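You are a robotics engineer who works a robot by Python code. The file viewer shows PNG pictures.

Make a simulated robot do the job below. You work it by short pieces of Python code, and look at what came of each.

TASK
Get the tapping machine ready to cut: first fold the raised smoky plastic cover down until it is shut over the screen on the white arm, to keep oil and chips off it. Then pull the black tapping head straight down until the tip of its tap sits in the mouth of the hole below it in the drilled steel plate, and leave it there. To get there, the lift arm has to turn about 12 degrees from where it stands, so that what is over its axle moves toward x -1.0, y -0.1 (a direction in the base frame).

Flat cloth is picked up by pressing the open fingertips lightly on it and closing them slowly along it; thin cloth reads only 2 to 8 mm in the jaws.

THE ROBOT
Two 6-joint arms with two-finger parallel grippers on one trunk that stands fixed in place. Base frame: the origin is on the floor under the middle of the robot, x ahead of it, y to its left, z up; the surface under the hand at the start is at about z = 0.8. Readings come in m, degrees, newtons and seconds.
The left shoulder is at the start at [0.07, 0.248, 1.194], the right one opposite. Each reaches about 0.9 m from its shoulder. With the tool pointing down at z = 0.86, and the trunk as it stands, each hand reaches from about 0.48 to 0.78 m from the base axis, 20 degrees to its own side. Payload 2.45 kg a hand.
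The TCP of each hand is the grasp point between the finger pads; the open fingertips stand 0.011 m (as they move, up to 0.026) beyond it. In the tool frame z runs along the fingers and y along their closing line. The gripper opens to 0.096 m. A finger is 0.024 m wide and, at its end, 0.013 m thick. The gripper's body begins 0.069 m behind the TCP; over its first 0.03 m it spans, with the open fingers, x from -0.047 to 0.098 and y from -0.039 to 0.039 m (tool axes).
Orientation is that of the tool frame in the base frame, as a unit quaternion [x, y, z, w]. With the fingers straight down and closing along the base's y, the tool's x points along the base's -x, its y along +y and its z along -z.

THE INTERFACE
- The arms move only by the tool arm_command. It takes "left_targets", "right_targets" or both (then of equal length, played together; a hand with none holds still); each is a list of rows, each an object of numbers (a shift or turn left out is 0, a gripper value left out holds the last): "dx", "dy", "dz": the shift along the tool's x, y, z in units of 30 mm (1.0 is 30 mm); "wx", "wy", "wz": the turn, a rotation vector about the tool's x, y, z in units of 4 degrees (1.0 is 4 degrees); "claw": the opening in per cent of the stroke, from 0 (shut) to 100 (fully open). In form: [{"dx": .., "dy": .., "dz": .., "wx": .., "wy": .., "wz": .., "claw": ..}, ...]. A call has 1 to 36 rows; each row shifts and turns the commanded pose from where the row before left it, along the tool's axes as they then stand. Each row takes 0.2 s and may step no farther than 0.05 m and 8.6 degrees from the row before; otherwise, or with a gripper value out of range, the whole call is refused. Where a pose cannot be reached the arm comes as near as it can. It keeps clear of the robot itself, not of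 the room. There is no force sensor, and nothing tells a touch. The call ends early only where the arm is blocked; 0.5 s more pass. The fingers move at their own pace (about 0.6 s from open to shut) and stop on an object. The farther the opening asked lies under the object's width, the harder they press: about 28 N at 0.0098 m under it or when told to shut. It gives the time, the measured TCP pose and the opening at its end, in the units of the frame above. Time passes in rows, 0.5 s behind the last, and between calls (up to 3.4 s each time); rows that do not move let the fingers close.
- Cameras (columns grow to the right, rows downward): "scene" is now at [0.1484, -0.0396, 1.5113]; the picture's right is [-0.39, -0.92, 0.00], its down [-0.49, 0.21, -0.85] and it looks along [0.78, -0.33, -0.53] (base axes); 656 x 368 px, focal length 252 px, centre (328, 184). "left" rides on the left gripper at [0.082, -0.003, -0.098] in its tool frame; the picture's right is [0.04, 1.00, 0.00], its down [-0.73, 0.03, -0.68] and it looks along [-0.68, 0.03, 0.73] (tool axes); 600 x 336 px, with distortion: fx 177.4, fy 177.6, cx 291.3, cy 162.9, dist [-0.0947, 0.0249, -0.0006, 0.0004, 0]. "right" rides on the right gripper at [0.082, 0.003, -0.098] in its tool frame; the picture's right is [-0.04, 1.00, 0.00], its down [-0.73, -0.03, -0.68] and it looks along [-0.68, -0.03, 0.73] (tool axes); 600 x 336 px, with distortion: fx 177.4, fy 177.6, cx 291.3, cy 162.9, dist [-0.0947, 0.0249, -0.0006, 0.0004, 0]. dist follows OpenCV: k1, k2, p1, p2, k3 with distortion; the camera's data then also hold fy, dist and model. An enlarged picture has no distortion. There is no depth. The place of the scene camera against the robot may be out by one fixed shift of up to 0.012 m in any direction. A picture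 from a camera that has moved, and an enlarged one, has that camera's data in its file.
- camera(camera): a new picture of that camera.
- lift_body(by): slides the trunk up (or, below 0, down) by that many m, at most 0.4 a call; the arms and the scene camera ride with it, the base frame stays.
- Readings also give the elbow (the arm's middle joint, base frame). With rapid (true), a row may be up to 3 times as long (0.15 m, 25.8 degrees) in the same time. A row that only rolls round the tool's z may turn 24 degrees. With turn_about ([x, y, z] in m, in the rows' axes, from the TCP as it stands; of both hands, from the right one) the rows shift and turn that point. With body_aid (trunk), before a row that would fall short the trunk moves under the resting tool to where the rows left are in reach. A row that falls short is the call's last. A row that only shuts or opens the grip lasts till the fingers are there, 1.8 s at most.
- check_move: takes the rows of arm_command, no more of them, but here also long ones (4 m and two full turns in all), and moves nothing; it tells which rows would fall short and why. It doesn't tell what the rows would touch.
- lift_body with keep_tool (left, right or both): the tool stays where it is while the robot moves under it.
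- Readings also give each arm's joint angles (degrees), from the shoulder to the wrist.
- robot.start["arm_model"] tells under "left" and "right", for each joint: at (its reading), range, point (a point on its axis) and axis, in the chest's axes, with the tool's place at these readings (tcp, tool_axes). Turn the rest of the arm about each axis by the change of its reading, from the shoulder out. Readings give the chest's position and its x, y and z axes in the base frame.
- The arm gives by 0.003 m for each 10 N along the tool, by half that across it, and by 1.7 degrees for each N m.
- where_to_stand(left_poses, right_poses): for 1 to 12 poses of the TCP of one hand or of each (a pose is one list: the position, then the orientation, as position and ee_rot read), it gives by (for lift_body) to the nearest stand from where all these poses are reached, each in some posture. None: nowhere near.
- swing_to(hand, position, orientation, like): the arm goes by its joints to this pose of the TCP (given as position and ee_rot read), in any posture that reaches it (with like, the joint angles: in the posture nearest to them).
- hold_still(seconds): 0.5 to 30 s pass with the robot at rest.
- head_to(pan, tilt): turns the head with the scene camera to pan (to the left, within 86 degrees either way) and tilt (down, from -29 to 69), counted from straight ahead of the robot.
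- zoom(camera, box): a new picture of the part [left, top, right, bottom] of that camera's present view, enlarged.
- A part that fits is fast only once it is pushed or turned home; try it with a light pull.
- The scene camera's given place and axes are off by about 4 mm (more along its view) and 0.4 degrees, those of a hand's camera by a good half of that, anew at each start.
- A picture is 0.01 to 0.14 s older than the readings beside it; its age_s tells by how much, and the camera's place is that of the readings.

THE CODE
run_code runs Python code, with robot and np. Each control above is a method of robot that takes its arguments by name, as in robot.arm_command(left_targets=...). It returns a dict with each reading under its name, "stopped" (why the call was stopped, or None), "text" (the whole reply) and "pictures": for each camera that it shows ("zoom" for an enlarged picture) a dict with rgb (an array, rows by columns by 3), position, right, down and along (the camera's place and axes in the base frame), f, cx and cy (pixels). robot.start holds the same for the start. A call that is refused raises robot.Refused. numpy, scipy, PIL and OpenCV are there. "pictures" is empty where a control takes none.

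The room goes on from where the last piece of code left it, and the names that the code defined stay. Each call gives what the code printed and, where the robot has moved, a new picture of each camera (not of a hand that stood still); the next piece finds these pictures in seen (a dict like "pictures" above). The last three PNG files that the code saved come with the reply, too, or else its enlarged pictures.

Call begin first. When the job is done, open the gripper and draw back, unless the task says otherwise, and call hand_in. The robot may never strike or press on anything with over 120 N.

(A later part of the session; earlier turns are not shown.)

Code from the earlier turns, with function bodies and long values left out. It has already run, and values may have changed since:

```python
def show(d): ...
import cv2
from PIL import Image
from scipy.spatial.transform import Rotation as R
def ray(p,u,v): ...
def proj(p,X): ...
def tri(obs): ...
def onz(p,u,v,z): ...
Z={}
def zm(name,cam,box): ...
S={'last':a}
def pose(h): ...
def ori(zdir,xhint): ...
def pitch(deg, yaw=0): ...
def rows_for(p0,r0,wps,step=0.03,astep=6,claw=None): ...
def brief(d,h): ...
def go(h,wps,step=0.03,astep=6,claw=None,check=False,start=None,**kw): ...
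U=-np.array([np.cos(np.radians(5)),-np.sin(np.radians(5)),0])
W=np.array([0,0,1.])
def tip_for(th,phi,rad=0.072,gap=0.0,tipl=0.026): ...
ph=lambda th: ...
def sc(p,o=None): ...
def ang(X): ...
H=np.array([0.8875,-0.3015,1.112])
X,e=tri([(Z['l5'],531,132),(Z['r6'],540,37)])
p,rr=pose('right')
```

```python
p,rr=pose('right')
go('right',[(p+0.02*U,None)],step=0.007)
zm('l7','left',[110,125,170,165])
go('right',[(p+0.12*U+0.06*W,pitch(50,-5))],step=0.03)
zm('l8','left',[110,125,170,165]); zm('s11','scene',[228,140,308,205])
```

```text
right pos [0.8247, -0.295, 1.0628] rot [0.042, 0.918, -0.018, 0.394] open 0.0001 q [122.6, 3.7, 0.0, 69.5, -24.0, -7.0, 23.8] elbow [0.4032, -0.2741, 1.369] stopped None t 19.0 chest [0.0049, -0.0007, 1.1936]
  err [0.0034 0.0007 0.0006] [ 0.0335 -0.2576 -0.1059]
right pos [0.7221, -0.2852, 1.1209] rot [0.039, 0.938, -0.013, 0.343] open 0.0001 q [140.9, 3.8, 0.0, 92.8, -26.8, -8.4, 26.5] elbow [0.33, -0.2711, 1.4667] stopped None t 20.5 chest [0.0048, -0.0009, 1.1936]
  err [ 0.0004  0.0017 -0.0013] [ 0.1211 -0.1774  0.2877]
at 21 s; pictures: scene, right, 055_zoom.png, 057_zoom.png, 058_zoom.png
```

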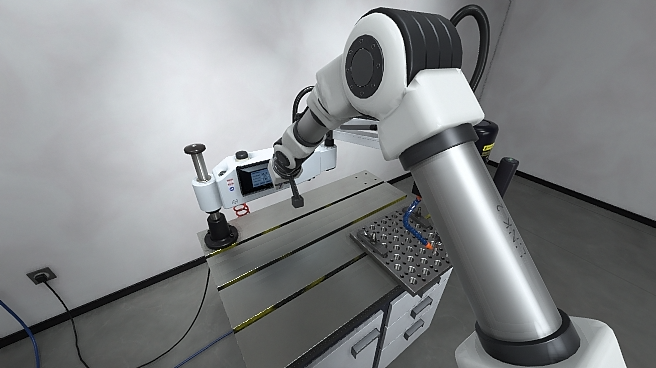

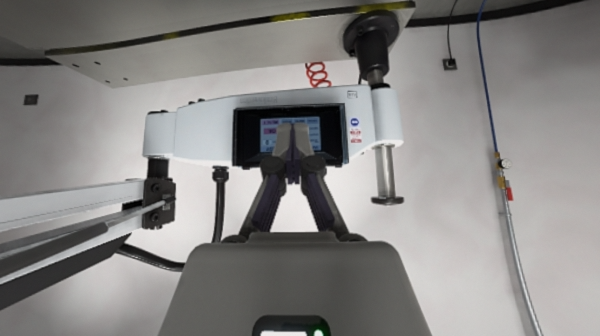

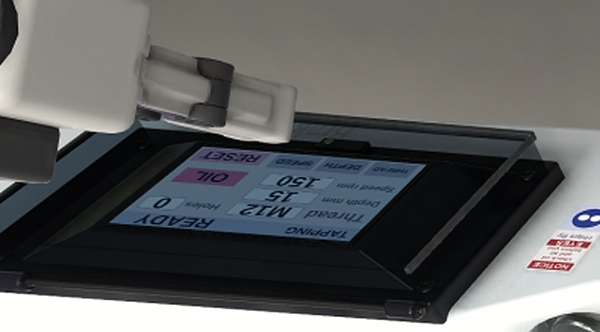

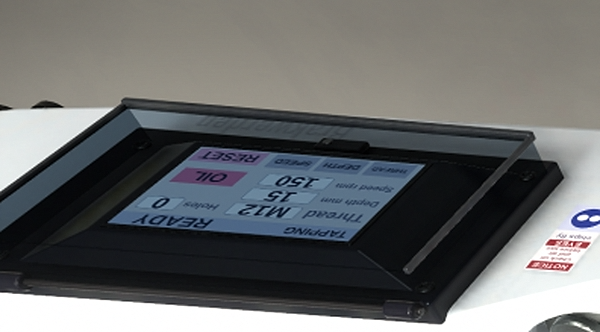

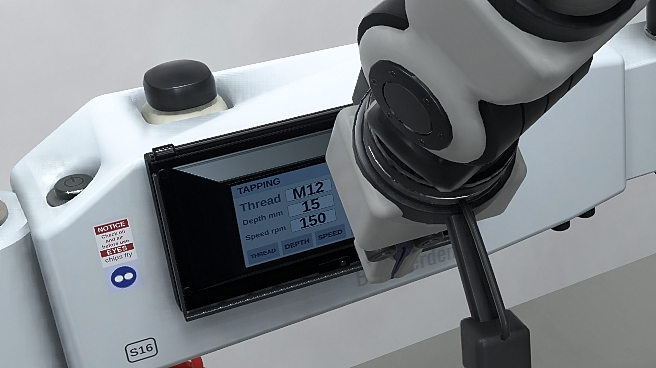

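```python
def plane_hit(p,u,v,p0,n):
    o,d=ray(p,u,v);return o+d*((p0-o)@n)/(d@n)
A=np.cross(W,U)
for uv in [(405,272),(532,137),(437,318),(556,162)]:
    X=plane_hit(Z['l8'],*uv,np.array([0.8694,-0.2153,1.0162]),A);print(uv,X,(X-H)@U)
print('vanish',proj(Z['l8'],Z['l8']['position']+np.array([0,0,-1.])))
s1=sc(Z['s1']);r1=Z['r1']
print('hose',tri([(s1,269,127),(r1,183,56)]))
print('corner',tri([(s1,33,201),(r1,550,236)]))
print('stud',tri([(s1,110,210),(r1,478,170)]))
print('stud2',tri([(s1,263,157),(r1,272,180)]))
print('tap',tri([(s1,300,303),(sc(Z['s2']),254,340)]))
```

```text
(405, 272) [ 0.8726 -0.2156  1.1102] 0.022282432006503976
(532, 137) [ 0.8726 -0.2156  1.0125] 0.02230121007618864
(437, 318) [ 0.9013 -0.2181  1.1078] -0.006443655346451248
(556, 162) [ 0.8928 -0.2174  1.0049] 0.0020124781752225724
vanish [[1536.3246 -930.1377]]
hose (array([ 0.4785, -0.6055,  1.0753]), [0.0017, 0.0017])
corner (array([ 0.6862, -0.5291,  0.8209]), [0.0031, 0.0031])
stud (array([ 0.5867, -0.5556,  0.886 ]), [0.0028, 0.0028])
stud2 (array([ 0.5899, -0.8144,  0.8761]), [0.0024, 0.0024])
tap (array([ 0.3922, -0.6174,  0.9162]), [0.0012, 0.0012])
at 21 s; pictures: none, as the robot has not moved
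```

```python
wp=[([0.64,-0.28,1.16],pitch(70,-10)),([0.50,-0.33,1.12],pitch(60,-90))]
go('right',wp,check=True)
wp2=[([0.64,-0.28,1.16],pitch(70,-10)),([0.52,-0.33,1.12],pitch(75,-100)),([0.50,-0.35,1.10],pitch(55,-100))]
go('right',wp2,check=True)
```

```text
every row is in reach
every row is in reach
at 21 s; pictures: scene
```

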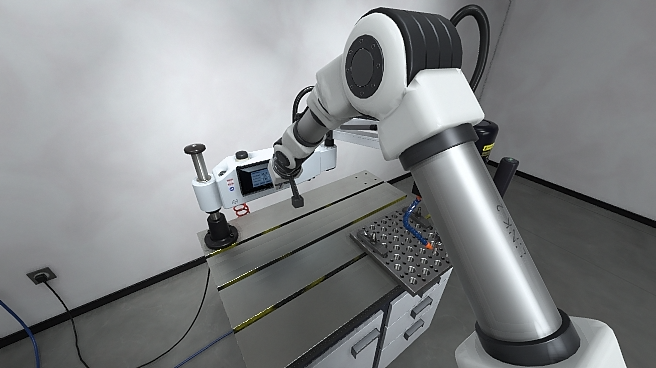

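```python
go('right',wp,step=0.03,astep=7)
S['last']=robot.head_to(pan=-55,tilt=35)
```

```text
right pos [0.4982, -0.3291, 1.1218] rot [0.684, 0.682, -0.185, 0.183] open 0.0001 q [153.5, -4.4, 0.0, 112.1, -36.2, -48.5, 118.3] elbow [0.2628, -0.2207, 1.5154] stopped None t 24.5 chest [0.003, 0.0008, 1.1944]
  err [-0.0018  0.0009  0.0018] [-0.155   0.1146 -0.1984]
at 26 s; pictures: scene, right
```

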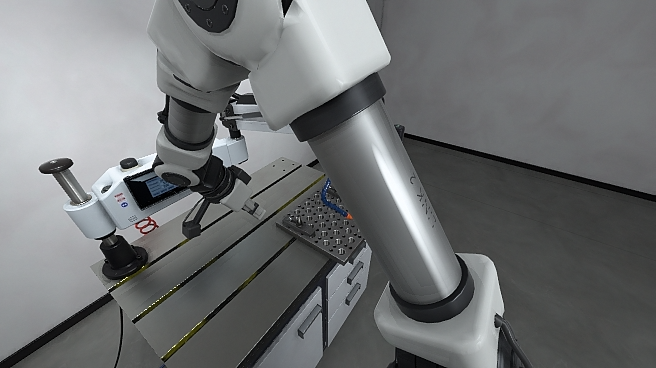

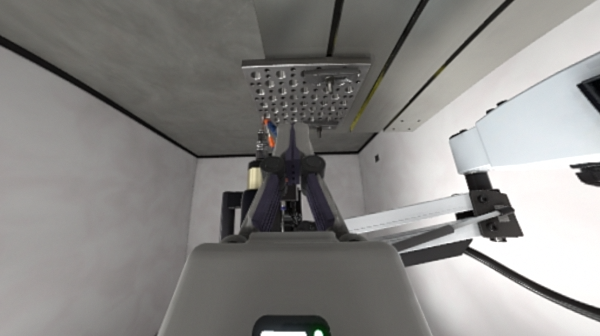

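```python
wp=[([0.48,-0.36,1.17],pitch(35,-100))]
go('right',wp,check=True)
go('right',wp,claw=100)
```

```text
every row is in reach
right pos [0.4819, -0.361, 1.169] rot [0.681, 0.57, -0.352, 0.295] open 0.0959 q [151.1, -10.0, 0.0, 109.8, -48.5, -67.3, 134.4] elbow [0.2762, -0.1807, 1.5049] stopped None t 27.1 chest [0.0033, 0.0009, 1.1944]
  err [ 0.0019 -0.001  -0.001 ] [ 0.298  -0.0826 -0.1258]
at 27 s; pictures: scene, right
```

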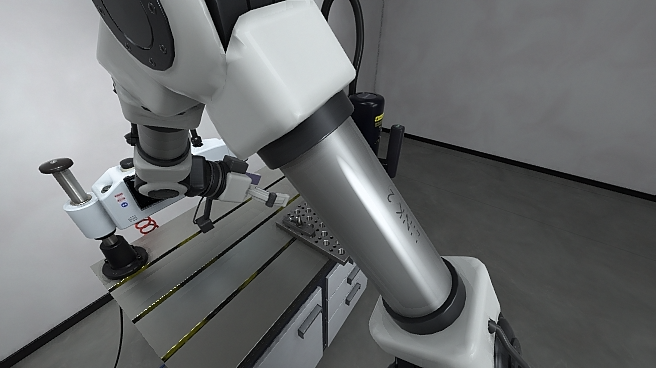

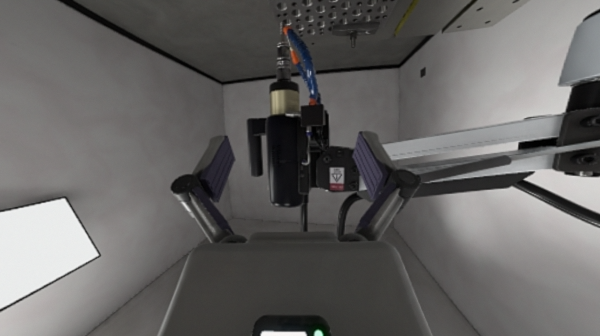

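```python
Z['rA']=seen['right']
zm('r8','right',[200,105,380,215]); zm('r9','right',[235,0,355,67]); zm('s12','scene',[340,80,440,185])
```

```text
at 27 s; pictures: 069_zoom.png, 070_zoom.png, 071_zoom.png
```

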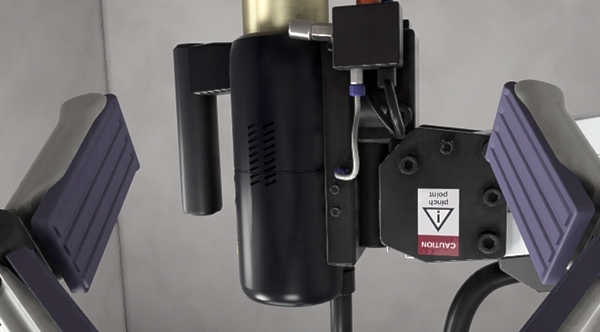

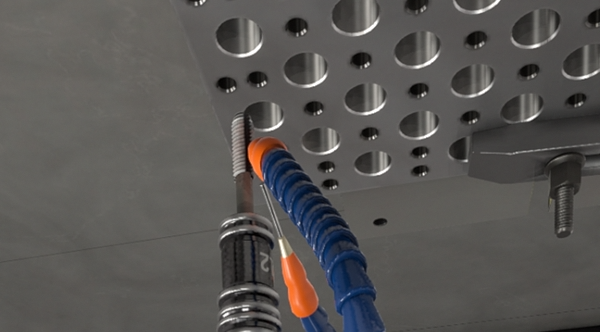

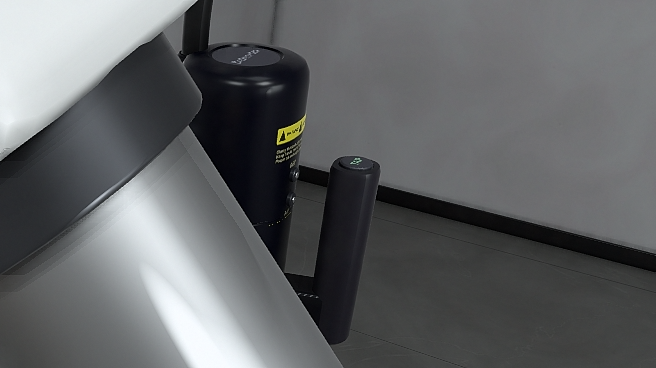

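```python
r8,r9=Z['r8'],Z['r9']
print('handle top',tri([(r8,203,212),(sc(Z['s12']),356,164)]),tri([(r8,203,212),(sc(Z['s5']),422,168)]))
print('handle bot',tri([(r8,190,46),(sc(Z['s5']),360,330)]))
print('motor top',tri([(r8,288,302),(sc(Z['s5']),320,52)]))
print('tap',tri([(r9,241,116),(sc(Z['s2']),254,340)]))
print('nozzle',tri([(r9,254,143),(sc(Z['s2']),245,314)]))
print('pivot cover',tri([(r8,409,165),(sc(Z['s3']),240,161)]))
for k in ['right','left']: print(k,{a:b for a,b in seen[k].items() if a!='rgb'} if k in seen else None)
```

```text
handle top (array([ 0.3204, -0.6733,  1.2479]), [0.0025, 0.0025]) (array([ 0.3209, -0.6734,  1.2487]), [0.0016, 0.0016])
handle bot (array([ 0.3164, -0.6771,  1.0996]), [0.0019, 0.0019])
motor top (array([ 0.4043, -0.644 ,  1.3188]), [0.0022, 0.0022])
tap (array([ 0.4088, -0.6557,  0.8803]), [0.0035, 0.0035])
nozzle (array([ 0.4174, -0.6499,  0.8996]), [0.0016, 0.0016])
pivot cover (array([ 0.5058, -0.6062,  1.2001]), [0.0014, 0.0014])
right {'position': array([ 0.5075, -0.2377,  1.1585]), 'right': array([ 0.9796, -0.1982,  0.0345]), 'down': array([-0.0081,  0.1328,  0.9911]), 'along': array([-0.201 , -0.9711,  0.1285]), 'f': 177.4, 'cx': 291.3, 'cy': 162.9, 'fy': 177.6, 'dist': array([-0.0947,  0.0249, -0.0006,  0.0004,  0.    ]), 'model': 'radial', 'age_s': 0.035}
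left {'position': array([0.4821, 0.2436, 1.5416]), 'right': array([-0.0407,  0.9992, -0.0002]), 'down': array([0.7364, 0.0301, 0.6759]), 'along': array([ 0.6753,  0.0273, -0.737 ]), 'f': 177.4, 'cx': 291.3, 'cy': 162.9, 'fy': 177.6, 'dist': array([-0.0947,  0.0249, -0.0006,  0.0004,  0.    ]), 'model': 'radial', 'age_s': 0.024}
at 27 s; pictures: none, as the robot has not moved
```

```python
from scipy.optimize import least_squares
AM=robot.start['arm_model']
def fk(h,q,chest=None):
    m=AM[h];T=np.eye(4);pts=[]
    for i in range(7):
        pt=np.array(m['point'][i]);ax=np.array(m['axis'][i])
        pts.append(T[:3,:3]@pt+T[:3,3])
        if np.linalg.norm(ax)<.5: continue
        Rm=R.from_rotvec(ax/np.linalg.norm(ax)*np.radians(q[i]-m['at'][i])).as_matrix()
        Ti=np.eye(4);Ti[:3,:3]=Rm;Ti[:3,3]=pt-Rm@pt;T=T@Ti
    c=np.array(S['last']['chest position']) if chest is None else np.array(chest);C=np.array(S['last']['chest axes']).T
    p=C@(T[:3,:3]@np.array(m['tcp'])+T[:3,3])+c;Rm=C@T[:3,:3]@np.array(m['tool_axes']).T
    return p,R.from_matrix(Rm),[C@x+c for x in pts]
for h in('right','left'):
    p,r_,pts=fk(h,S['last'][h+'_joint angles']);print(p,r_.as_quat(),S['last'][h+'_position'],S['last'][h+'_ee_rot'])
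def ik(h,p,r,n=25,chest=None,q0=None):
    rg=np.array(AM[h]['range']);idx=[0,1,3,4,5,6];sols=[];rng=np.random.default_rng(0)
    def full(x): q=np.zeros(7);q[idx]=x;return q
    def f(x):
        a,b,_=fk(h,full(x),chest);return np.r_[(a-p),0.2*(b*r.inv()).as_rotvec()]
    for k in range(n):
        x0=np.clip(np.array(q0)[idx],rg[idx,0]+.1,rg[idx,1]-.1) if (q0 is not None and k==0) else rng.uniform(rg[idx,0],rg[idx,1])
        s_=least_squares(f,x0,bounds=(rg[idx,0],rg[idx,1]),max_nfev=60)
        if s_.cost<1e-7 and not any(np.abs(full(s_.x)-t).max()<2 for t in sols): sols.append(full(s_.x))
    return sols
np.set_printoptions(precision=3,suppress=True,linewidth=160)
for pt,yw in [(0,15),(0,0),(0,-20),(25,15),(25,0),(25,-20)]:
    for z in(1.19,1.11):
        for q in ik('right',np.array([0.32,-0.675,z]),pitch(pt,yw),n=10):
            pts=fk('right',q)[2];print(pt,yw,z,np.round(q),'elbow',pts[3],'wrist',pts[5])
```

```text
[ 0.4749 -0.3613  1.1718] [ 0.6821  0.5694 -0.3507  0.296 ] [0.4819, -0.361, 1.169] [0.681, 0.57, -0.352, 0.295]
[0.5578 0.2493 1.4471] [-0.0001  1.     -0.0001  0.0008] [0.5644, 0.248, 1.4433] [0.0, 1.0, 0.0, -0.001]
at 27 s; pictures: none, as the robot has not moved
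```

```python
p,rr=pose('right');print(ik('right',p,rr,n=10))
for pt,yw in [(0,15),(0,0),(0,-20),(0,-45),(25,15),(25,0),(25,-20),(25,-45),(45,0),(45,-20),(45,-45)]:
    q=pitch(pt,yw).as_quat().tolist()
    try:
        w=robot.where_to_stand(right_poses=[[0.32,-0.675,1.19]+q,[0.32,-0.675,1.11]+q]);print(pt,yw,w['text'])
    except Exception as e: print(pt,yw,e)
```

```text
[array([149.963,  -9.776,   0.   , 108.334, 131.416,  67.827, -45.908])]
0 15 by: None
0 0 by: None
0 -20 by: None
0 -45 by: None
25 15 by: None
25 0 by: None
25 -20 by: None
25 -45 by: None
45 0 by: None
45 -20 by: None
45 -45 by: None
at 27 s; pictures: scene
```

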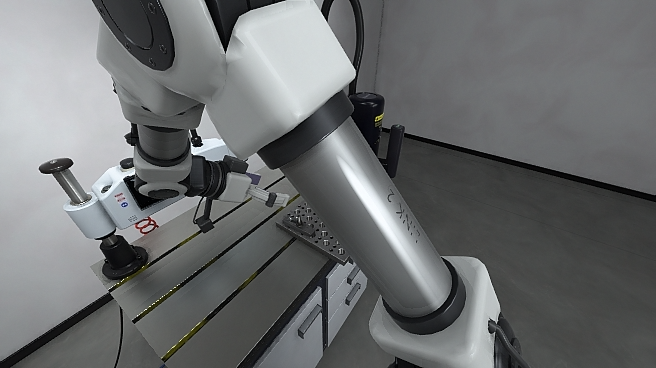

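```python
wp=[([0.58,-0.38,1.05],pitch(45,-115))]
c=go('right',wp,check=True)
if 'every row' in c['text']:
    go('right',wp)
    Z['rB']=seen['right']=robot.camera(camera='right')['pictures']['right']
```

```text
every row is in reach
right pos [0.5758, -0.3813, 1.0514] rot [0.779, 0.494, -0.324, 0.209] open 0.0959 q [126.9, 0.1, 0.0, 81.4, -42.3, -73.6, 138.0] elbow [0.3895, -0.2488, 1.3945] stopped None t 29.0 chest [0.0031, 0.0008, 1.1944]
  err [-0.004 -0.001  0.001] [-0.467 -0.131 -0.108]
at 29 s; pictures: scene, right
```

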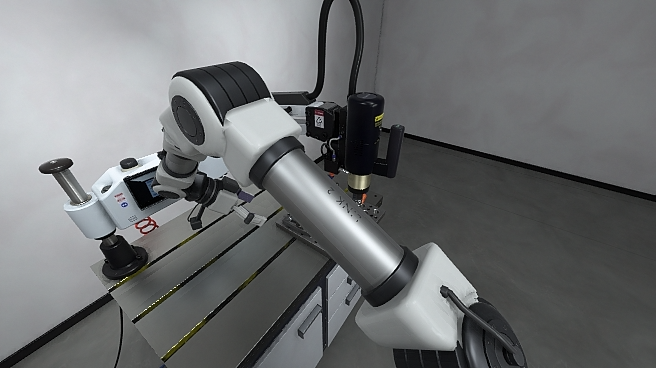

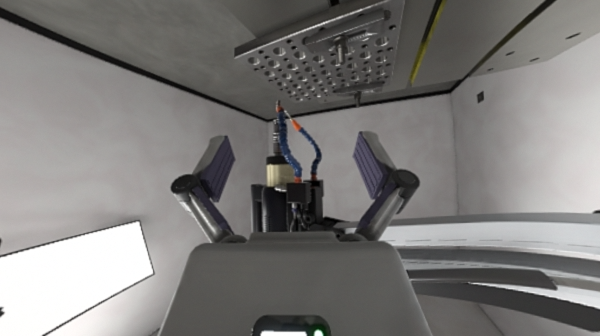

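```python
zm('r10','right',[228,40,358,125]); zm('r11','right',[215,135,375,235]); zm('s13','scene',[290,85,440,215])
wp=[([0.45,-0.38,1.02],pitch(45,-90)),([0.34,-0.40,1.00],pitch(45,-70))]
for dz in (0,0.08,0.16):
    print(dz,[np.round(q) for q in ik('right',np.array(wp[1][0]),wp[1][1],n=8,chest=np.array(S['last']['chest position'])+[0,0,dz],q0=S['last']['right_joint angles'])])
```

```text
0 []
0.08 []
0.16 [array([105.,   5.,   0., 139.,  46.,  66.,  33.]), array([ 105.,    5.,    0.,  139., -134.,  -66., -147.])]
at 29 s; pictures: 088_zoom.png, 089_zoom.png, 090_zoom.png
```

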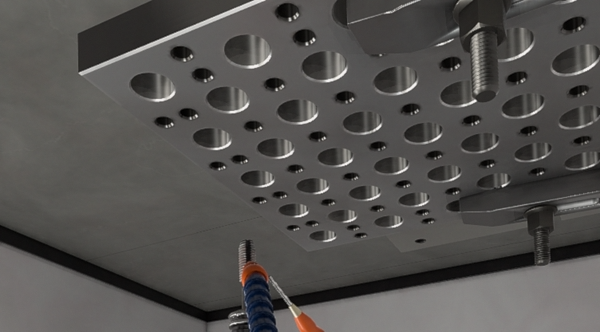

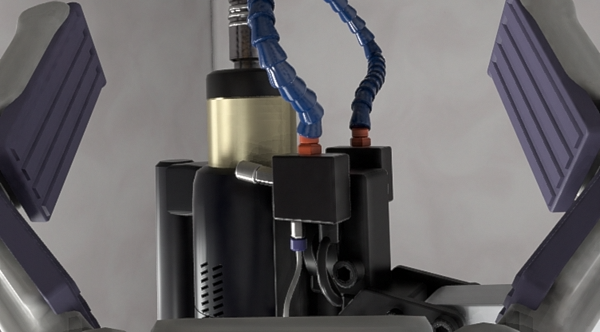

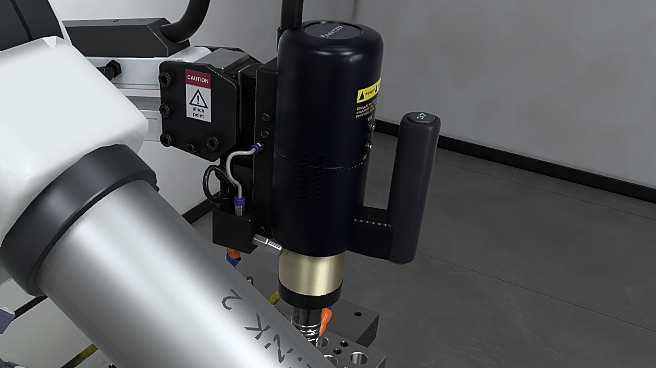

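```python
d=robot.lift_body(by=0.155);S['last']=d;brief(d,'right')
wp=[([0.48,-0.38,1.08],pitch(45,-90)),([0.36,-0.40,1.00],pitch(45,-72))]
c=go('right',wp,check=True)
if 'every row' in c['text']:
    go('right',wp)
```

```text
right pos [0.5782, -0.3819, 1.2051] rot [0.779, 0.495, -0.324, 0.207] open 0.0959 q [126.8, 0.1, 0.0, 81.2, -42.3, -73.7, 137.9] elbow [0.3871, -0.2487, 1.5485] stopped None t 31.5 chest [0.0058, 0.0001, 1.3485]
right hand would fall short: row 7, 8, 9, 10, 11 (row 7: joint 6 at its end (1 is at the shoulder); short by 0.012 m and 2.0 degrees; another posture of the arm reaches the last pose; with body_aid the robot looks for a place from which the rows are in reach)
at 31 s; pictures: scene, right, left
```

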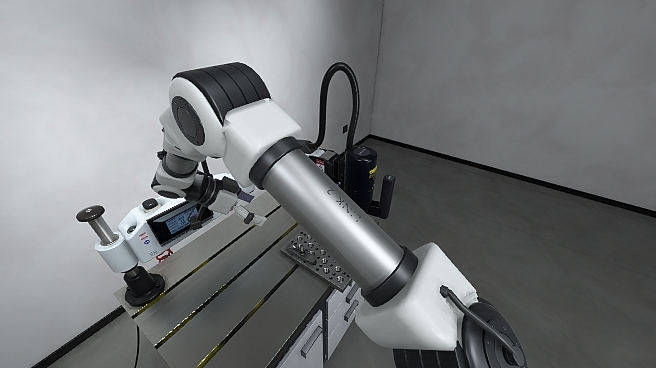

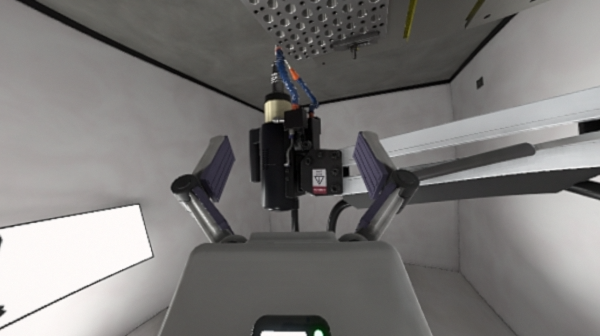

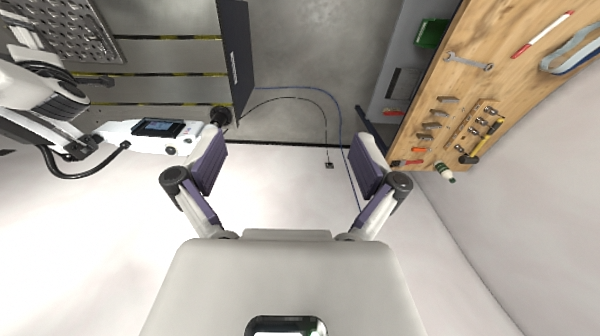

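```python
Z['rC']=seen['right']
zm('r12','right',[200,110,380,220]); zm('r13','right',[228,0,348,68]); zm('r14','right',[230,35,350,135])
```

```text
at 31 s; pictures: 094_zoom.png, 095_zoom.png, 096_zoom.png
```

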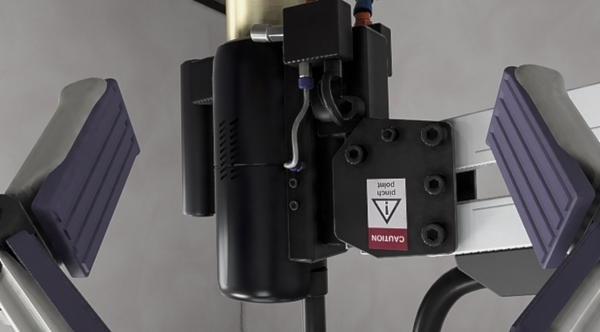

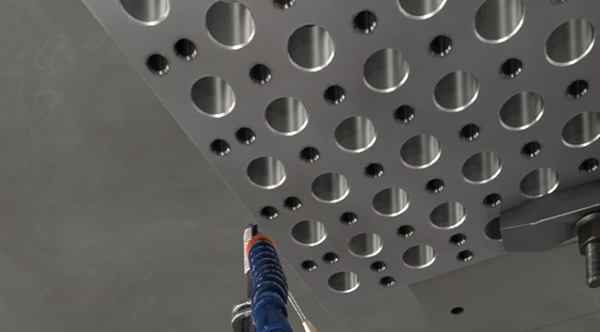

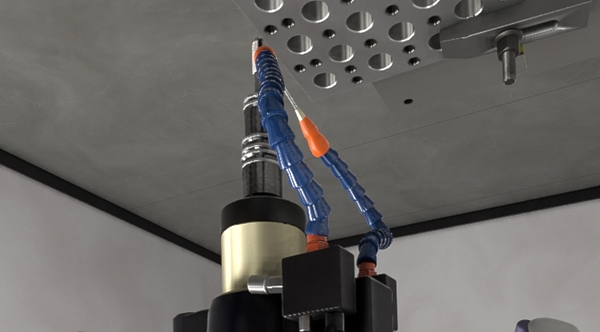

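```python
np.set_printoptions(precision=4,suppress=True,linewidth=160)
r10,r11,r12,r13,r14=[Z[k] for k in('r10','r11','r12','r13','r14')]
print('tap',tri([(r9,241,116),(r10,247,241),(r13,251,225)]))
print('table hole',tri([(r9,380,222),(r10,420,241),(r13,457,310)]))
print('stud',tri([(r9,563,232),(r10,543,262),(r14,510,80)]))
print('handle top',tri([(r8,203,212),(r12,201,213)]))
print('motor top',tri([(r8,288,302),(r12,265,298)]))
print('bolt',tri([(r8,409,165),(r12,354,154)]),tri([(r8,489,243),(r12,433,234)]))
def ortho(p,z,x0=0.34,x1=0.56,y0=-0.80,y1=-0.50,res=0.0005):
    xs=np.arange(x0,x1,res);ys=np.arange(y1,y0,-res)
    X,Y=np.meshgrid(xs,ys);uv=proj(p,np.stack([X.ravel(),Y.ravel(),np.full(X.size,z)],1)).astype(np.float32)
    return cv2.remap(np.ascontiguousarray(p['rgb']),uv[:,0].reshape(X.shape),uv[:,1].reshape(X.shape),cv2.INTER_LINEAR)
Image.fromarray(np.hstack([ortho(p,0.82) for p in (r9,r10,r13)])).save('o.png')
```

```text
tap (array([ 0.4113, -0.6492,  0.889 ]), [0.0011, 0.0007, 0.0014])
table hole (array([ 0.4616, -0.9225,  0.8075]), [0.0016, 0.0018, 0.0018])
stud (array([ 0.5889, -0.8086,  0.8885]), [0.0014, 0.0014, 0.0014])
handle top (array([ 0.3257, -0.6642,  1.2484]), [0.0005, 0.0005])
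motor top (array([ 0.4069, -0.6416,  1.3183]), [0.0011, 0.0011])
bolt (array([ 0.5063, -0.6023,  1.2017]), [0.0011, 0.0011]) (array([ 0.5593, -0.5976,  1.2548]), [0.0008, 0.0008])
at 31 s; pictures: o.png
```

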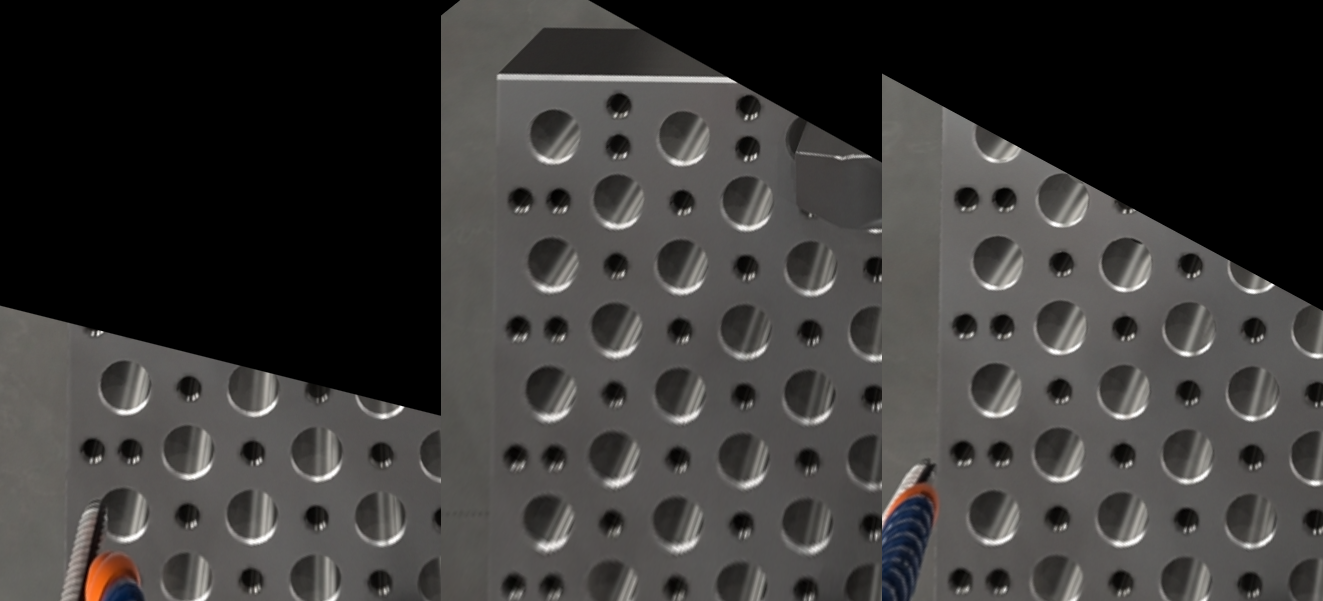

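```python
def o2px(p,u,v,z=0.82): return (p,*proj(p,[0.34+u*0.0005,-0.50-v*0.0005,z])[0])
for o in [((125,387),(551,393),(996,390)),((189,388),(615,393),(1060,391)),((253,453),(678,460),(1123,455)),((130,452),(553,458),(1001,455)),((381,455),(807,461),(1251,457))]:
    print(tri([o2px(r9,*o[0]),o2px(r10,o[1][0]-440,o[1][1]),o2px(r13,o[2][0]-880,o[2][1])]))
for o in [((553,264),(998,263)),((616,329),(1061,327)),((559,200),(1004,199)),((616,265),(1062,264)),((556,329),(1002,327))]:
    print(tri([o2px(r10,o[0][0]-440,o[0][1]),o2px(r13,o[1][0]-880,o[1][1])]))
```

```text
(array([ 0.4038, -0.6839,  0.8281]), [0.0013, 0.0013, 0.0016])
(array([ 0.435 , -0.684 ,  0.8282]), [0.0013, 0.0016, 0.0018])
(array([ 0.4664, -0.7138,  0.8296]), [0.0014, 0.0015, 0.0017])
(array([ 0.4065, -0.7138,  0.8293]), [0.0014, 0.002, 0.002])
(array([ 0.5286, -0.7149,  0.8294]), [0.0015, 0.0017, 0.0017])
(array([ 0.3998, -0.6286,  0.8226]), [0.0009, 0.0009])
(array([ 0.4312, -0.6602,  0.8228]), [0.0009, 0.0009])
(array([ 0.403 , -0.5966,  0.8228]), [0.0009, 0.0009])
(array([ 0.4315, -0.6288,  0.8229]), [0.0012, 0.0012])
(array([ 0.4021, -0.6597,  0.8232]), [0.001, 0.001])
at 31 s; pictures: none, as the robot has not moved
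```

```python
m=AM['right'];sh=np.array([0.0655,-0.2482,0.0005]);el=np.array(m['point'][3]);wr=np.array(m['point'][5])
L1=np.linalg.norm(el-sh);L2=np.linalg.norm(wr-el)
a1=np.degrees(np.arctan2(*(el-sh)[[2,0]]));a2=np.degrees(np.arctan2(*(wr-el)[[2,0]]));print(L1,L2,a1,a2)
def wristik(wp,cz):
    # 3-joint numeric solve
    best=[]
    c=np.array([0.0055+0.005,0.0,cz-0.003])
    def f(x): return fk('right',[x[0],x[1],0,x[2],0,0,0],c)[2][5]-wp
    for x0 in ([120,40,110],[100,100,110]):
        s_=least_squares(f,x0,bounds=([-66,-23,2],[170,147,144]),max_nfev=30)
        if s_.cost<1e-7: best.append(s_.x)
    return best,c
def fdir(x,c):
    pts=fk('right',[x[0],x[1],0,x[2],0,0,0],c)[2];v=pts[5]-pts[4];return v/np.linalg.norm(v),pts[3]
import time;t0=time.time()
HC=np.array([0.3257,-0.664])
for cz in (1.355,1.28,1.19,1.05,0.95):
  for yw in (-30,-45,-55,-65,-75):
    for pt in (-30,-15,0,15,30,50):
        zt=pitch(pt,yw).as_matrix()[:,2];ok=[]
        for z in (1.20,1.13):
            p=np.r_[HC,z]-0.012*zt
            b,c=wristik(p-0.2066*zt,cz)
            if not b: break
            v,e=fdir(b[0],c);ok.append((np.round(b[0]),round(np.degrees(np.arccos(v@zt))),np.round(e,2)))
        if len(ok)==2: print(cz,yw,pt,ok)
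print(time.time()-t0)
```

```text
0.3770992574906506 0.3127449280164268 62.470029892827036 0.9710219310791715
1.355 -75 -30 [(array([112.,  69., 119.]), 142, array([ 0.21, -0.6 ,  1.37])), (array([ 91.,  50., 109.]), 137, array([ 0.32, -0.54,  1.33]))]
27.474472045898438
at 31 s; pictures: none, as the robot has not moved
```

```python
def aik(p,Rt,cz):
    # returns list of (q, elbow) for the right arm
    M=Rt.as_matrix();w=p-0.2066*M[:,2];s0=np.array([0.0055+0.005+0.0655,-0.248,cz-0.002]);v=w-s0
    d2=v@v;cs=(d2-L1**2-L2**2)/(2*L1*L2);out=[]
    if abs(cs)>1: return out
    q4=np.degrees(np.arccos(cs))+10.41
    if not 2<=q4<=144: return out
    f=np.radians(q4-5.7);Aa=0.3758+0.3127*np.cos(f);B=0.031+0.3127*np.sin(f);sq=-v[1]/Aa
    if abs(sq)>1: return out
    for q2 in (np.arcsin(sq),np.pi-np.arcsin(sq)):
        al=np.arctan2(v[2],v[0])+np.arctan2(B,Aa*np.cos(q2))
        q1=(np.degrees(al)+89.8+180-52)%360-180+52
        if not(-66<=q1<=170 and -23<=np.degrees(q2)<=147): continue
        u=np.array([np.cos(al)*np.cos(q2),-np.sin(q2),np.sin(al)*np.cos(q2)]);vv=np.array([np.sin(al),0,-np.cos(al)])
        fa=np.cos(np.radians(q4))*u+np.sin(np.radians(q4))*vv
        bend=np.degrees(np.arccos(fa@M[:,2]))
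        if bend<=115: out.append((np.array([q1,np.degrees(q2),q4,bend]),s0+0.3758*u+0.031*vv))
    return out
p,rr=pose('right');print(aik(p,rr,1.3485),S['last']['right_joint angles'])
def margin(q): return min(170-q[0],q[0]+66,147-q[1],144-q[2],115-q[3],abs(q[1]-90))
def search(C,zs,yaws,pts,back=0.0,czs=np.arange(0.55,1.356,0.05)):
    for yw in yaws:
        row=[]
        for pt in pts:
            Rt=pitch(pt,yw);zt=Rt.as_matrix()[:,2];best=None
            for cz in czs:
                sol=[aik(np.r_[C,z]-back*zt,Rt,cz) for z in zs]
                if all(sol):
                    mg=min(max(margin(q) for q,e in s_) for s_ in sol)
                    if best is None or mg>best[0]: best=(mg,cz,sol[0][0][0])
            row.append('%14s'%('-' if best is None else 'm%d z%.2f q%d'%(best[0],best[1],best[2][0])))
        print('%5d'%yw,*row)
pts=(-30,-15,0,15,30,45,60,75,90);print(pts)
print('handle');search(HC,(1.20,1.13),range(30,-136,-15),pts,0.012)
MC=np.array([0.408,-0.647])
print('motor top');search(MC,(1.30,1.23),range(30,-181,-15),pts)
print('collar');search(MC,(1.075,1.005),range(0,-136,-15),pts)
```

```text
[(array([126.455 ,   0.1209,  81.024 ,  73.8436]), array([ 0.396 , -0.2488,  1.546 ]))] [126.8, 0.1, 0.0, 81.2, -42.3, -73.7, 137.9]
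(-30, -15, 0, 15, 30, 45, 60, 75, 90)
handle
   30  m8 z0.65 q-30  m9 z0.70 q-19              -              -              -              -              -              -              -
   15 m11 z0.60 q-26 m11 z0.65 q-20              -              -              -              -              -              -              -
    0 m10 z0.60 q-37 m11 z0.65 q-35              -              -              -              -              -              -              -
  -15  m5 z0.60 q-44  m8 z0.65 q-42  m1 z0.65 q-28              -              -              -              -              -              -
  -30  m2 z0.60 q-49  m4 z0.65 q-47              -              -              -              -              -              -              -
  -45              -  m0 z0.65 q-52  m0 z0.70 q-51              -              -              -              -              -              -
  -60              -              -              -              -              -              -              -              -              -
  -75  m0 z1.35 q142              -              -              -              -              -              -              -              -
  -90  m3 z1.35 q158              -              -              -              -              -              -              -              -
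 -105              -              -              -              -              -              -              -              -              -
 -120              -              -  m0 z1.35 q126  m5 z1.35 q139  m5 z1.35 q154              -              -              -              -
 -135  m4 z0.60 q153  m3 z0.65 q146  m1 z1.35 q122  m7 z1.35 q133 m10 z1.35 q146  m7 z1.35 q162              -              -              -
motor top
   30  m2 z0.75 q-35  m4 z0.80 q169              -              -              -              -              -              -              -
   15  m8 z0.70 q-30  m8 z0.75 q-29  m7 z0.80 q-25              -              -              -              -              -              -
    0  m3 z0.70 q-43  m4 z0.75 q-43  m5 z0.80 q-42              -              -              -              -              -              -
  -15  m0 z0.65 q-36  m0 z0.70 q-36  m1 z0.80 q-48              -              -              -              -              -              -
  -30              -              -              -              -              -              -              -              -              -
  -45              -              -              -              -              -              -              -              -              -
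  -60              -              -              -              -              -              -              -              -              -
  -75  m2 z1.35 q166  m2 z1.35 q167              -              -              -              -              -              -              -
  -90              -              -              -  m7 z1.35 q159  m0 z1.35 q169              -              -              -              -
 -105  m0 z0.70 q162  m0 z0.75 q162  m1 z1.35 q140 m10 z1.35 q149 m11 z1.35 q158  m3 z1.35 q166              -              -              -
 -120  m6 z0.75 q157  m7 z0.80 q156  m5 z0.85 q155  m9 z1.35 q142 m16 z1.35 q151 m11 z1.35 q158  m3 z1.35 q166              -              -
 -135  m0 z0.80 q151              -              -  m6 z1.35 q136 m12 z1.35 q144 m17 z1.35 q152  m8 z1.35 q161  m1 z1.10 q163              -
 -150              -              -              -              -  m6 z1.35 q138 m13 z1.35 q146 m13 z1.35 q156  m2 z1.35 q167              -
 -165              -              -              -              -              -  m7 z1.35 q141 m15 z1.35 q152  m4 z1.35 q165              -
 -180              -              -              -              -              -  m1 z1.35 q136 m11 z1.35 q149  m6 z1.35 q163              -
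collar
    0  m16 z1.30 q96  m11 z1.35 q98  m5 z0.55 q-34              -              -              -              -              -              -
  -15 m18 z1.30 q134  m14 z1.35 q98  m2 z0.55 q-42              -              -              -              -              -              -
  -30 m16 z1.30 q141  m16 z1.35 q95              -              -              -              -              -              -              -
  -45 m17 z1.25 q142 m17 z1.30 q110 m15 z1.35 q111              -              -              -              -              -              -
  -60 m12 z1.20 q151 m13 z1.25 q150 m14 z1.30 q121 m17 z1.35 q123              -              -              -              -              -
  -75  m2 z1.10 q165  m2 z1.25 q167  m9 z1.35 q103 m20 z1.35 q115 m24 z1.35 q131              -              -              -              -
  -90              -   m6 z1.35 q92 m16 z1.35 q102 m26 z1.35 q113 m30 z1.35 q124 m27 z1.35 q137 m14 z1.35 q150              -              -
 -105   m0 z1.35 q82  m10 z1.35 q91 m20 z1.35 q101 m30 z1.35 q110 m38 z1.35 q120 m37 z1.35 q131 m26 z1.35 q141 m13 z1.35 q153              -
 -120  m5 z0.55 q160  m10 z1.35 q89  m20 z1.35 q98 m30 z1.35 q107 m39 z1.35 q117 m42 z1.35 q126 m32 z1.35 q136 m19 z1.35 q148              -
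 -135  m4 z0.55 q146   m5 z1.35 q84  m16 z1.35 q94 m26 z1.35 q103 m35 z1.35 q112 m43 z1.35 q122 m35 z1.35 q132 m23 z1.35 q144              -
at 31 s; pictures: none, as the robot has not moved
```

```python
def cyl_hit(p,u,v,C,rad):
    o,d=ray(p,u,v);a=d[:2]@d[:2];b=2*(o[:2]-C)@d[:2];c=(o[:2]-C)@(o[:2]-C)-rad**2
    t=(-b-np.sqrt(max(b*b-4*a*c,0)))/(2*a);return o+t*d
def side(p,u,v,C):
    o,d=ray(p,u,v);n=np.array([-d[1],d[0]]);n/=np.linalg.norm(n);return (o[:2]-C)@n
print('collar sides',side(r11,208,130,MC),side(r11,296,130,MC),side(r14,222,250,MC),side(r14,307,240,MC),side(r8,243,15,MC),side(r8,329,10,MC))
for n,a in dict(ringbot=(r11,240,69),brassbot=(r11,240,97),brasstop=(r11,228,167)).items(): print(n,cyl_hit(*a,MC,0.033))
print('motor bottom',cyl_hit(r8,275,35,MC,0.039))
print('nipple end',tri([(r8,290,30),(r11,237,171),(r14,247,285)]))
print('nipple base',tri([(r8,332,33),(r11,273,177),(r14,282,285)]))
print('block corner low -x',tri([(r8,333,7),(r11,273,156),(r14,282,259)]))
print('block corner low +x',tri([(r8,401,1),(r11,334,155),(r14,341,247)]))
print('hose base',tri([(r11,309,143),(r14,317,238),(r1,188,57)]))
for q in [(-55,5),(-50,0),(-60,10)]:
    for z in (1.068,0.995):
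        Rt=pitch(q[1],q[0]);print(q,z,[np.round(x) for x in ik('right',np.r_[MC,z],Rt,n=1,q0=[110,45,0,110,60,90,0])],aik(np.r_[MC,z],Rt,1.3485))
```

```text
collar sides -0.03079447097749849 0.03653006535225087 -0.029206714027362024 0.03931858940729488 -0.029048651655663144 0.03862109208265698
ringbot [ 0.4205 -0.6165  1.0316]
brassbot [ 0.42   -0.6163  1.0515]
brasstop [ 0.4096 -0.614   1.1012]
motor bottom [ 0.4131 -0.6083  1.1061]
nipple end (array([ 0.4232, -0.6056,  1.1041]), [0.0017, 0.0015, 0.0019])
nipple base (array([ 0.4526, -0.6046,  1.1081]), [0.0024, 0.0024, 0.0025])
block corner low -x (array([ 0.4556, -0.5989,  1.0924]), [0.0017, 0.0012, 0.0018])
block corner low +x (array([ 0.5003, -0.597 ,  1.092 ]), [0.0023, 0.0024, 0.0025])
hose base (array([ 0.4816, -0.5958,  1.0834]), [0.0006, 0.003, 0.0033])
(-55, 5) 1.068 [array([110.,  63.,   0., 118.,  -5., 102., -19.])] [(array([110.4713,  64.8418, 118.5137, 101.8852]), array([ 0.2364, -0.5882,  1.3739])), (array([147.923 , 115.1582, 118.5137,  80.7682]), array([ 0.018 , -0.5882,  1.1945]))]
(-55, 5) 0.995 [array([ 91.,  47.,   0., 107.,   8., 101.,   2.])] [(array([ 90.7192,  47.849 , 107.7007, 102.0333]), array([ 0.3287, -0.5266,  1.3195])), (array([154.2445, 132.151 , 107.7007,  67.8389]), array([-0.0048, -0.5266,  1.1056]))]
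(-50, 0) 1.068 [array([106.,  63.,   0., 116., -12., 105., -18.])] [(array([106.2983,  65.069 , 116.3599, 105.0834]), array([ 0.2367, -0.5888,  1.3618])), (array([144.451 , 114.931 , 116.3599,  76.6476]), array([ 0.0096, -0.5888,  1.1994]))]
(-50, 0) 0.995 [array([ 87.,  47.,   0., 104.,   3., 106.,   4.])] [(array([ 86.5441,  47.729 , 104.9881, 107.0676]), array([ 0.3266, -0.5261,  1.3012])), (array([152.1376, 132.271 , 104.9881,  62.9182]), array([-0.0139, -0.5261,  1.1082]))]
(-60, 10) 1.068 [array([114.,  62.,   0., 119.,   4.,  98., -20.])] [(array([114.3436,  63.9975, 119.8452,  98.5714]), array([ 0.2387, -0.5858,  1.3867])), (array([152.2632, 116.0025, 119.8452,  85.242 ]), array([ 0.0273, -0.5858,  1.1861]))]
(-60, 10) 0.995 [array([ 95.,  47.,   0., 109.,  14.,  96.,   0.])] [(array([ 94.8132,  47.8314, 109.615 ,  96.6526]), array([ 0.33  , -0.5265,  1.3377])), (array([157.0133, 132.1686, 109.615 ,  73.4007]), array([ 0.0069, -0.5265,  1.1019]))]
at 31 s; pictures: none, as the robot has not moved
```

```python
MC=np.array([0.412,-0.648])
def segd(a,b,c,d):
    t=np.linspace(0,1,30)[:,None];A_=a+(b-a)*t;B_=c+(d-c)*t
    return np.linalg.norm(A_[:,None]-B_[None],axis=2).min()
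def clear(q,dz,chest=None):
    pts=fk('right',q,chest)[2];pts=[x+[0.005,0,-0.002] for x in pts];el,wr=pts[3],pts[5]
    mot=(np.r_[MC,1.10+dz],np.r_[MC,1.29+dz]);han=(np.r_[HC,1.10+dz],np.r_[HC,1.24+dz])
    return dict(fore_mot=round(segd(el,wr,*mot)-0.043,3),fore_han=round(segd(el,wr,*han)-0.016,3),up_mot=round(segd(pts[1],el,*mot)-0.043,3),up_han=round(segd(pts[1],el,*han)-0.016,3))
for yw,pt in [(-60,10),(-65,15),(-70,15),(-70,22)]:
    Rt=pitch(pt,yw);zt=Rt.as_matrix()[:,2]
    for p,dz in ((np.r_[MC,1.055]-0.10*zt,0),(np.r_[MC,1.055],0),(np.r_[MC,0.985],-0.07)):
        s_=ik('right',p,Rt,n=1,q0=[110,45,0,110,10,90,0])
        print(yw,pt,p,[(np.round(x),clear(x,dz)) for x in s_])
```

```text
-60 10 [ 0.3628 -0.5627  1.0724] [(array([104.,  48.,   0., 133.,  16., 115.,  -2.]), {'fore_mot': np.float64(0.129), 'fore_han': np.float64(0.169), 'up_mot': np.float64(0.129), 'up_han': np.float64(0.179)})]
-60 10 [ 0.412 -0.648  1.055] [(array([110.,  58.,   0., 117.,   6.,  97., -15.]), {'fore_mot': np.float64(0.123), 'fore_han': np.float64(0.125), 'up_mot': np.float64(0.143), 'up_han': np.float64(0.165)})]
-60 10 [ 0.412 -0.648  0.985] [(array([ 93.,  45.,   0., 107.,  15.,  95.,   2.]), {'fore_mot': np.float64(0.123), 'fore_han': np.float64(0.154), 'up_mot': np.float64(0.142), 'up_han': np.float64(0.203)})]
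-65 15 [ 0.3712 -0.5605  1.0809] [(array([111.,  46.,   0., 134.,  25., 107.,  -2.]), {'fore_mot': np.float64(0.147), 'fore_han': np.float64(0.19), 'up_mot': np.float64(0.15), 'up_han': np.float64(0.207)})]
-65 15 [ 0.412 -0.648  1.055] [(array([113.,  57.,   0., 117.,  14.,  93., -16.]), {'fore_mot': np.float64(0.123), 'fore_han': np.float64(0.131), 'up_mot': np.float64(0.15), 'up_han': np.float64(0.178)})]
-65 15 [ 0.412 -0.648  0.985] [(array([ 96.,  45.,   0., 108.,  21.,  89.,   0.]), {'fore_mot': np.float64(0.125), 'fore_han': np.float64(0.16), 'up_mot': np.float64(0.153), 'up_han': np.float64(0.216)})]
-70 15 [ 0.379  -0.5572  1.0809] [(array([111.,  39.,   0., 132.,  35., 103.,   4.]), {'fore_mot': np.float64(0.165), 'fore_han': np.float64(0.218), 'up_mot': np.float64(0.171), 'up_han': np.float64(0.24)})]
-70 15 [ 0.412 -0.648  1.055] [(array([112.,  52.,   0., 116.,  23.,  92., -12.]), {'fore_mot': np.float64(0.119), 'fore_han': np.float64(0.143), 'up_mot': np.float64(0.146), 'up_han': np.float64(0.187)})]
-70 15 [ 0.412 -0.648  0.985] [(array([ 96.,  42.,   0., 106.,  28.,  87.,   2.]), {'fore_mot': np.float64(0.13), 'fore_han': np.float64(0.172), 'up_mot': np.float64(0.16), 'up_han': np.float64(0.228)})]
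-70 22 [ 0.3803 -0.5609  1.0925] [(array([120.,  47.,   0., 134.,  32.,  98.,  -7.]), {'fore_mot': np.float64(0.163), 'fore_han': np.float64(0.203), 'up_mot': np.float64(0.179), 'up_han': np.float64(0.234)})]
-70 22 [ 0.412 -0.648  1.055] [(array([119.,  58.,   0., 117.,  22.,  86., -19.]), {'fore_mot': np.float64(0.122), 'fore_han': np.float64(0.135), 'up_mot': np.float64(0.165), 'up_han': np.float64(0.193)})]
-70 22 [ 0.412 -0.648  0.985] [(array([102.,  46.,   0., 109.,  26.,  81.,  -3.]), {'fore_mot': np.float64(0.123), 'fore_han': np.float64(0.161), 'up_mot': np.float64(0.168), 'up_han': np.float64(0.231)})]
at 31 s; pictures: none, as the robot has not moved
```

```python
wp=[([0.57,-0.26,1.15],pitch(78,-20))]
c=go('right',wp,check=True)
if 'every row' in c['text']:
    go('right',wp,astep=7)
    Rt=pitch(20,-30);p=np.array([0.60,-0.33,1.12])
    s_=ik('right',p,Rt,n=1,q0=[110,5,0,105,40,50,-30]);print(s_)
    q0=np.array(S['last']['right_joint angles'])
    for t in np.linspace(0,1,7): print(fk('right',q0+(s_[0]-q0)*t)[0])
```

```text
every row is in reach
right pos [0.5693, -0.2579, 1.1513] rot [0.171, 0.979, -0.018, 0.105] open 0.0959 q [138.7, -0.7, 0.0, 109.1, -11.9, -18.2, 31.3] elbow [0.3408, -0.2442, 1.6092] stopped None t 34.9 chest [0.0058, 0.0009, 1.3486]
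  err [-0.0007  0.0021  0.0013] [-0.0447 -0.2356  0.1884]
[array([118.9026,  -3.4463,   0.    , 121.4698,  31.998 ,  71.3235,   2.9671])]
[ 0.5654 -0.2585  1.1535]
[ 0.5872 -0.2441  1.1305]
[ 0.6058 -0.2426  1.1151]
[ 0.6184 -0.2535  1.1064]
[ 0.6225 -0.2747  1.1041]
[ 0.6164 -0.3019  1.1085]
[ 0.6  -0.33  1.12]
at 35 s; pictures: scene, right
```

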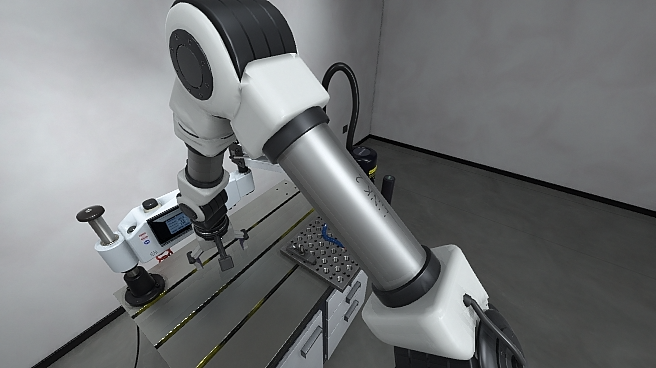

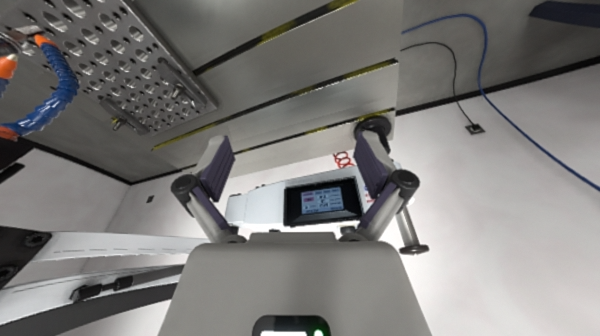

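```python
d=robot.swing_to(hand='right',position=p.tolist(),orientation=Rt.as_quat().tolist(),like=s_[0].tolist());S['last']=d;brief(d,'right')
wp=[([0.48,-0.42,1.02],pitch(35,-65)),([0.375,-0.50,0.94],pitch(45,-72))]
c=go('right',wp,check=True)
print([np.round(x) for x in ik('right',np.array(wp[1][0]),wp[1][1],n=1,q0=[100,20,0,110,40,70,0])])
```

```text
right pos [0.6, -0.3309, 1.1203] rot [0.212, 0.792, -0.148, 0.553] open 0.0959 q [119.2, -3.7, 0.0, 122.3, 32.0, 71.6, 3.5] elbow [0.4099, -0.2237, 1.5063] stopped None t 37.1 chest [0.0059, 0.0011, 1.3486]
every row is in reach
[array([101.,  29.,   0., 123.,  37.,  66.,  13.])]
at 37 s; pictures: scene, right
```

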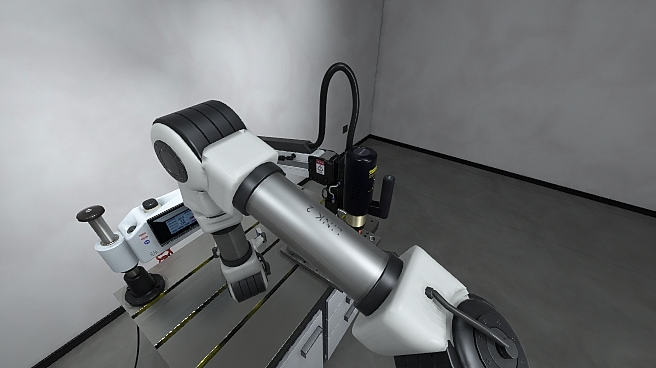

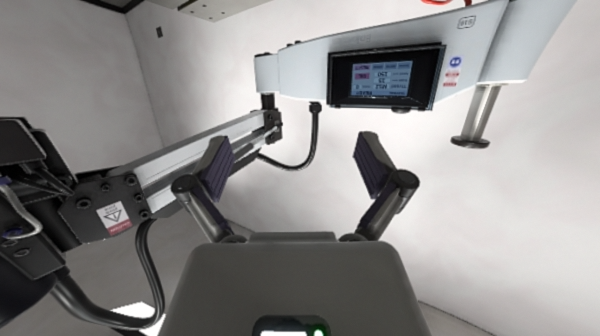

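```python
go('right',[([0.48,-0.40,1.02],pitch(35,-65)),([0.39,-0.45,0.96],pitch(45,-72))])
Z['rD']=robot.camera(camera='right')['pictures']['right']
```

```text
right pos [0.3911, -0.4487, 0.9584] rot [0.543, 0.748, -0.225, 0.309] open 0.0959 q [103.7, 16.9, 0.0, 126.6, 44.7, 63.3, 19.3] elbow [0.4286, -0.3572, 1.4055] stopped None t 40.0 chest [0.0056, 0.0007, 1.3486]
  err [ 0.0011  0.0013 -0.0016] [0.0447 0.0763 0.0212]
at 40 s; pictures: scene, right
```

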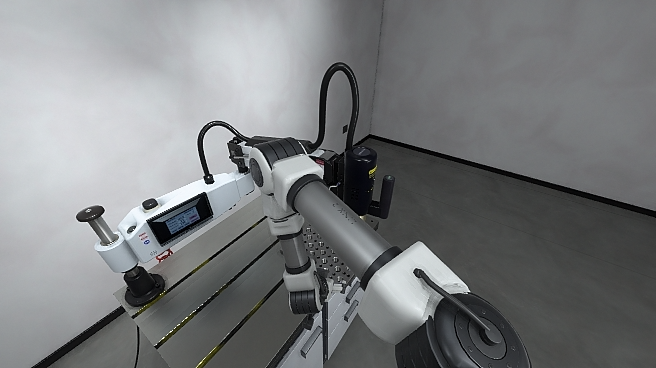

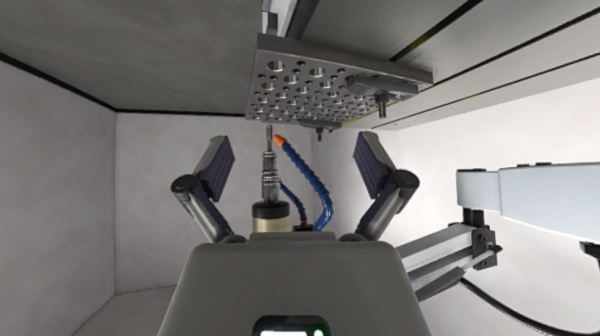

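```python
zm('t1','right',[215,70,335,150]); zm('t1b','right',[215,130,375,240])
go('right',[([0.45,-0.47,0.945],pitch(50,-92))])
zm('t2','right',[215,70,335,150])
```

```text
right pos [0.4506, -0.4726, 0.945] rot [0.677, 0.652, -0.247, 0.237] open 0.0959 q [105.8, 16.9, 0.0, 107.3, 74.6, 45.1, 1.6] elbow [0.4225, -0.3576, 1.4151] stopped None t 41.2 chest [0.0061, -0.0005, 1.3486]
  err [ 0.0006 -0.0026  0.    ] [-0.0204  0.0689 -0.1801]
at 41 s; pictures: scene, right, 106_zoom.png, 107_zoom.png, 109_zoom.png
```

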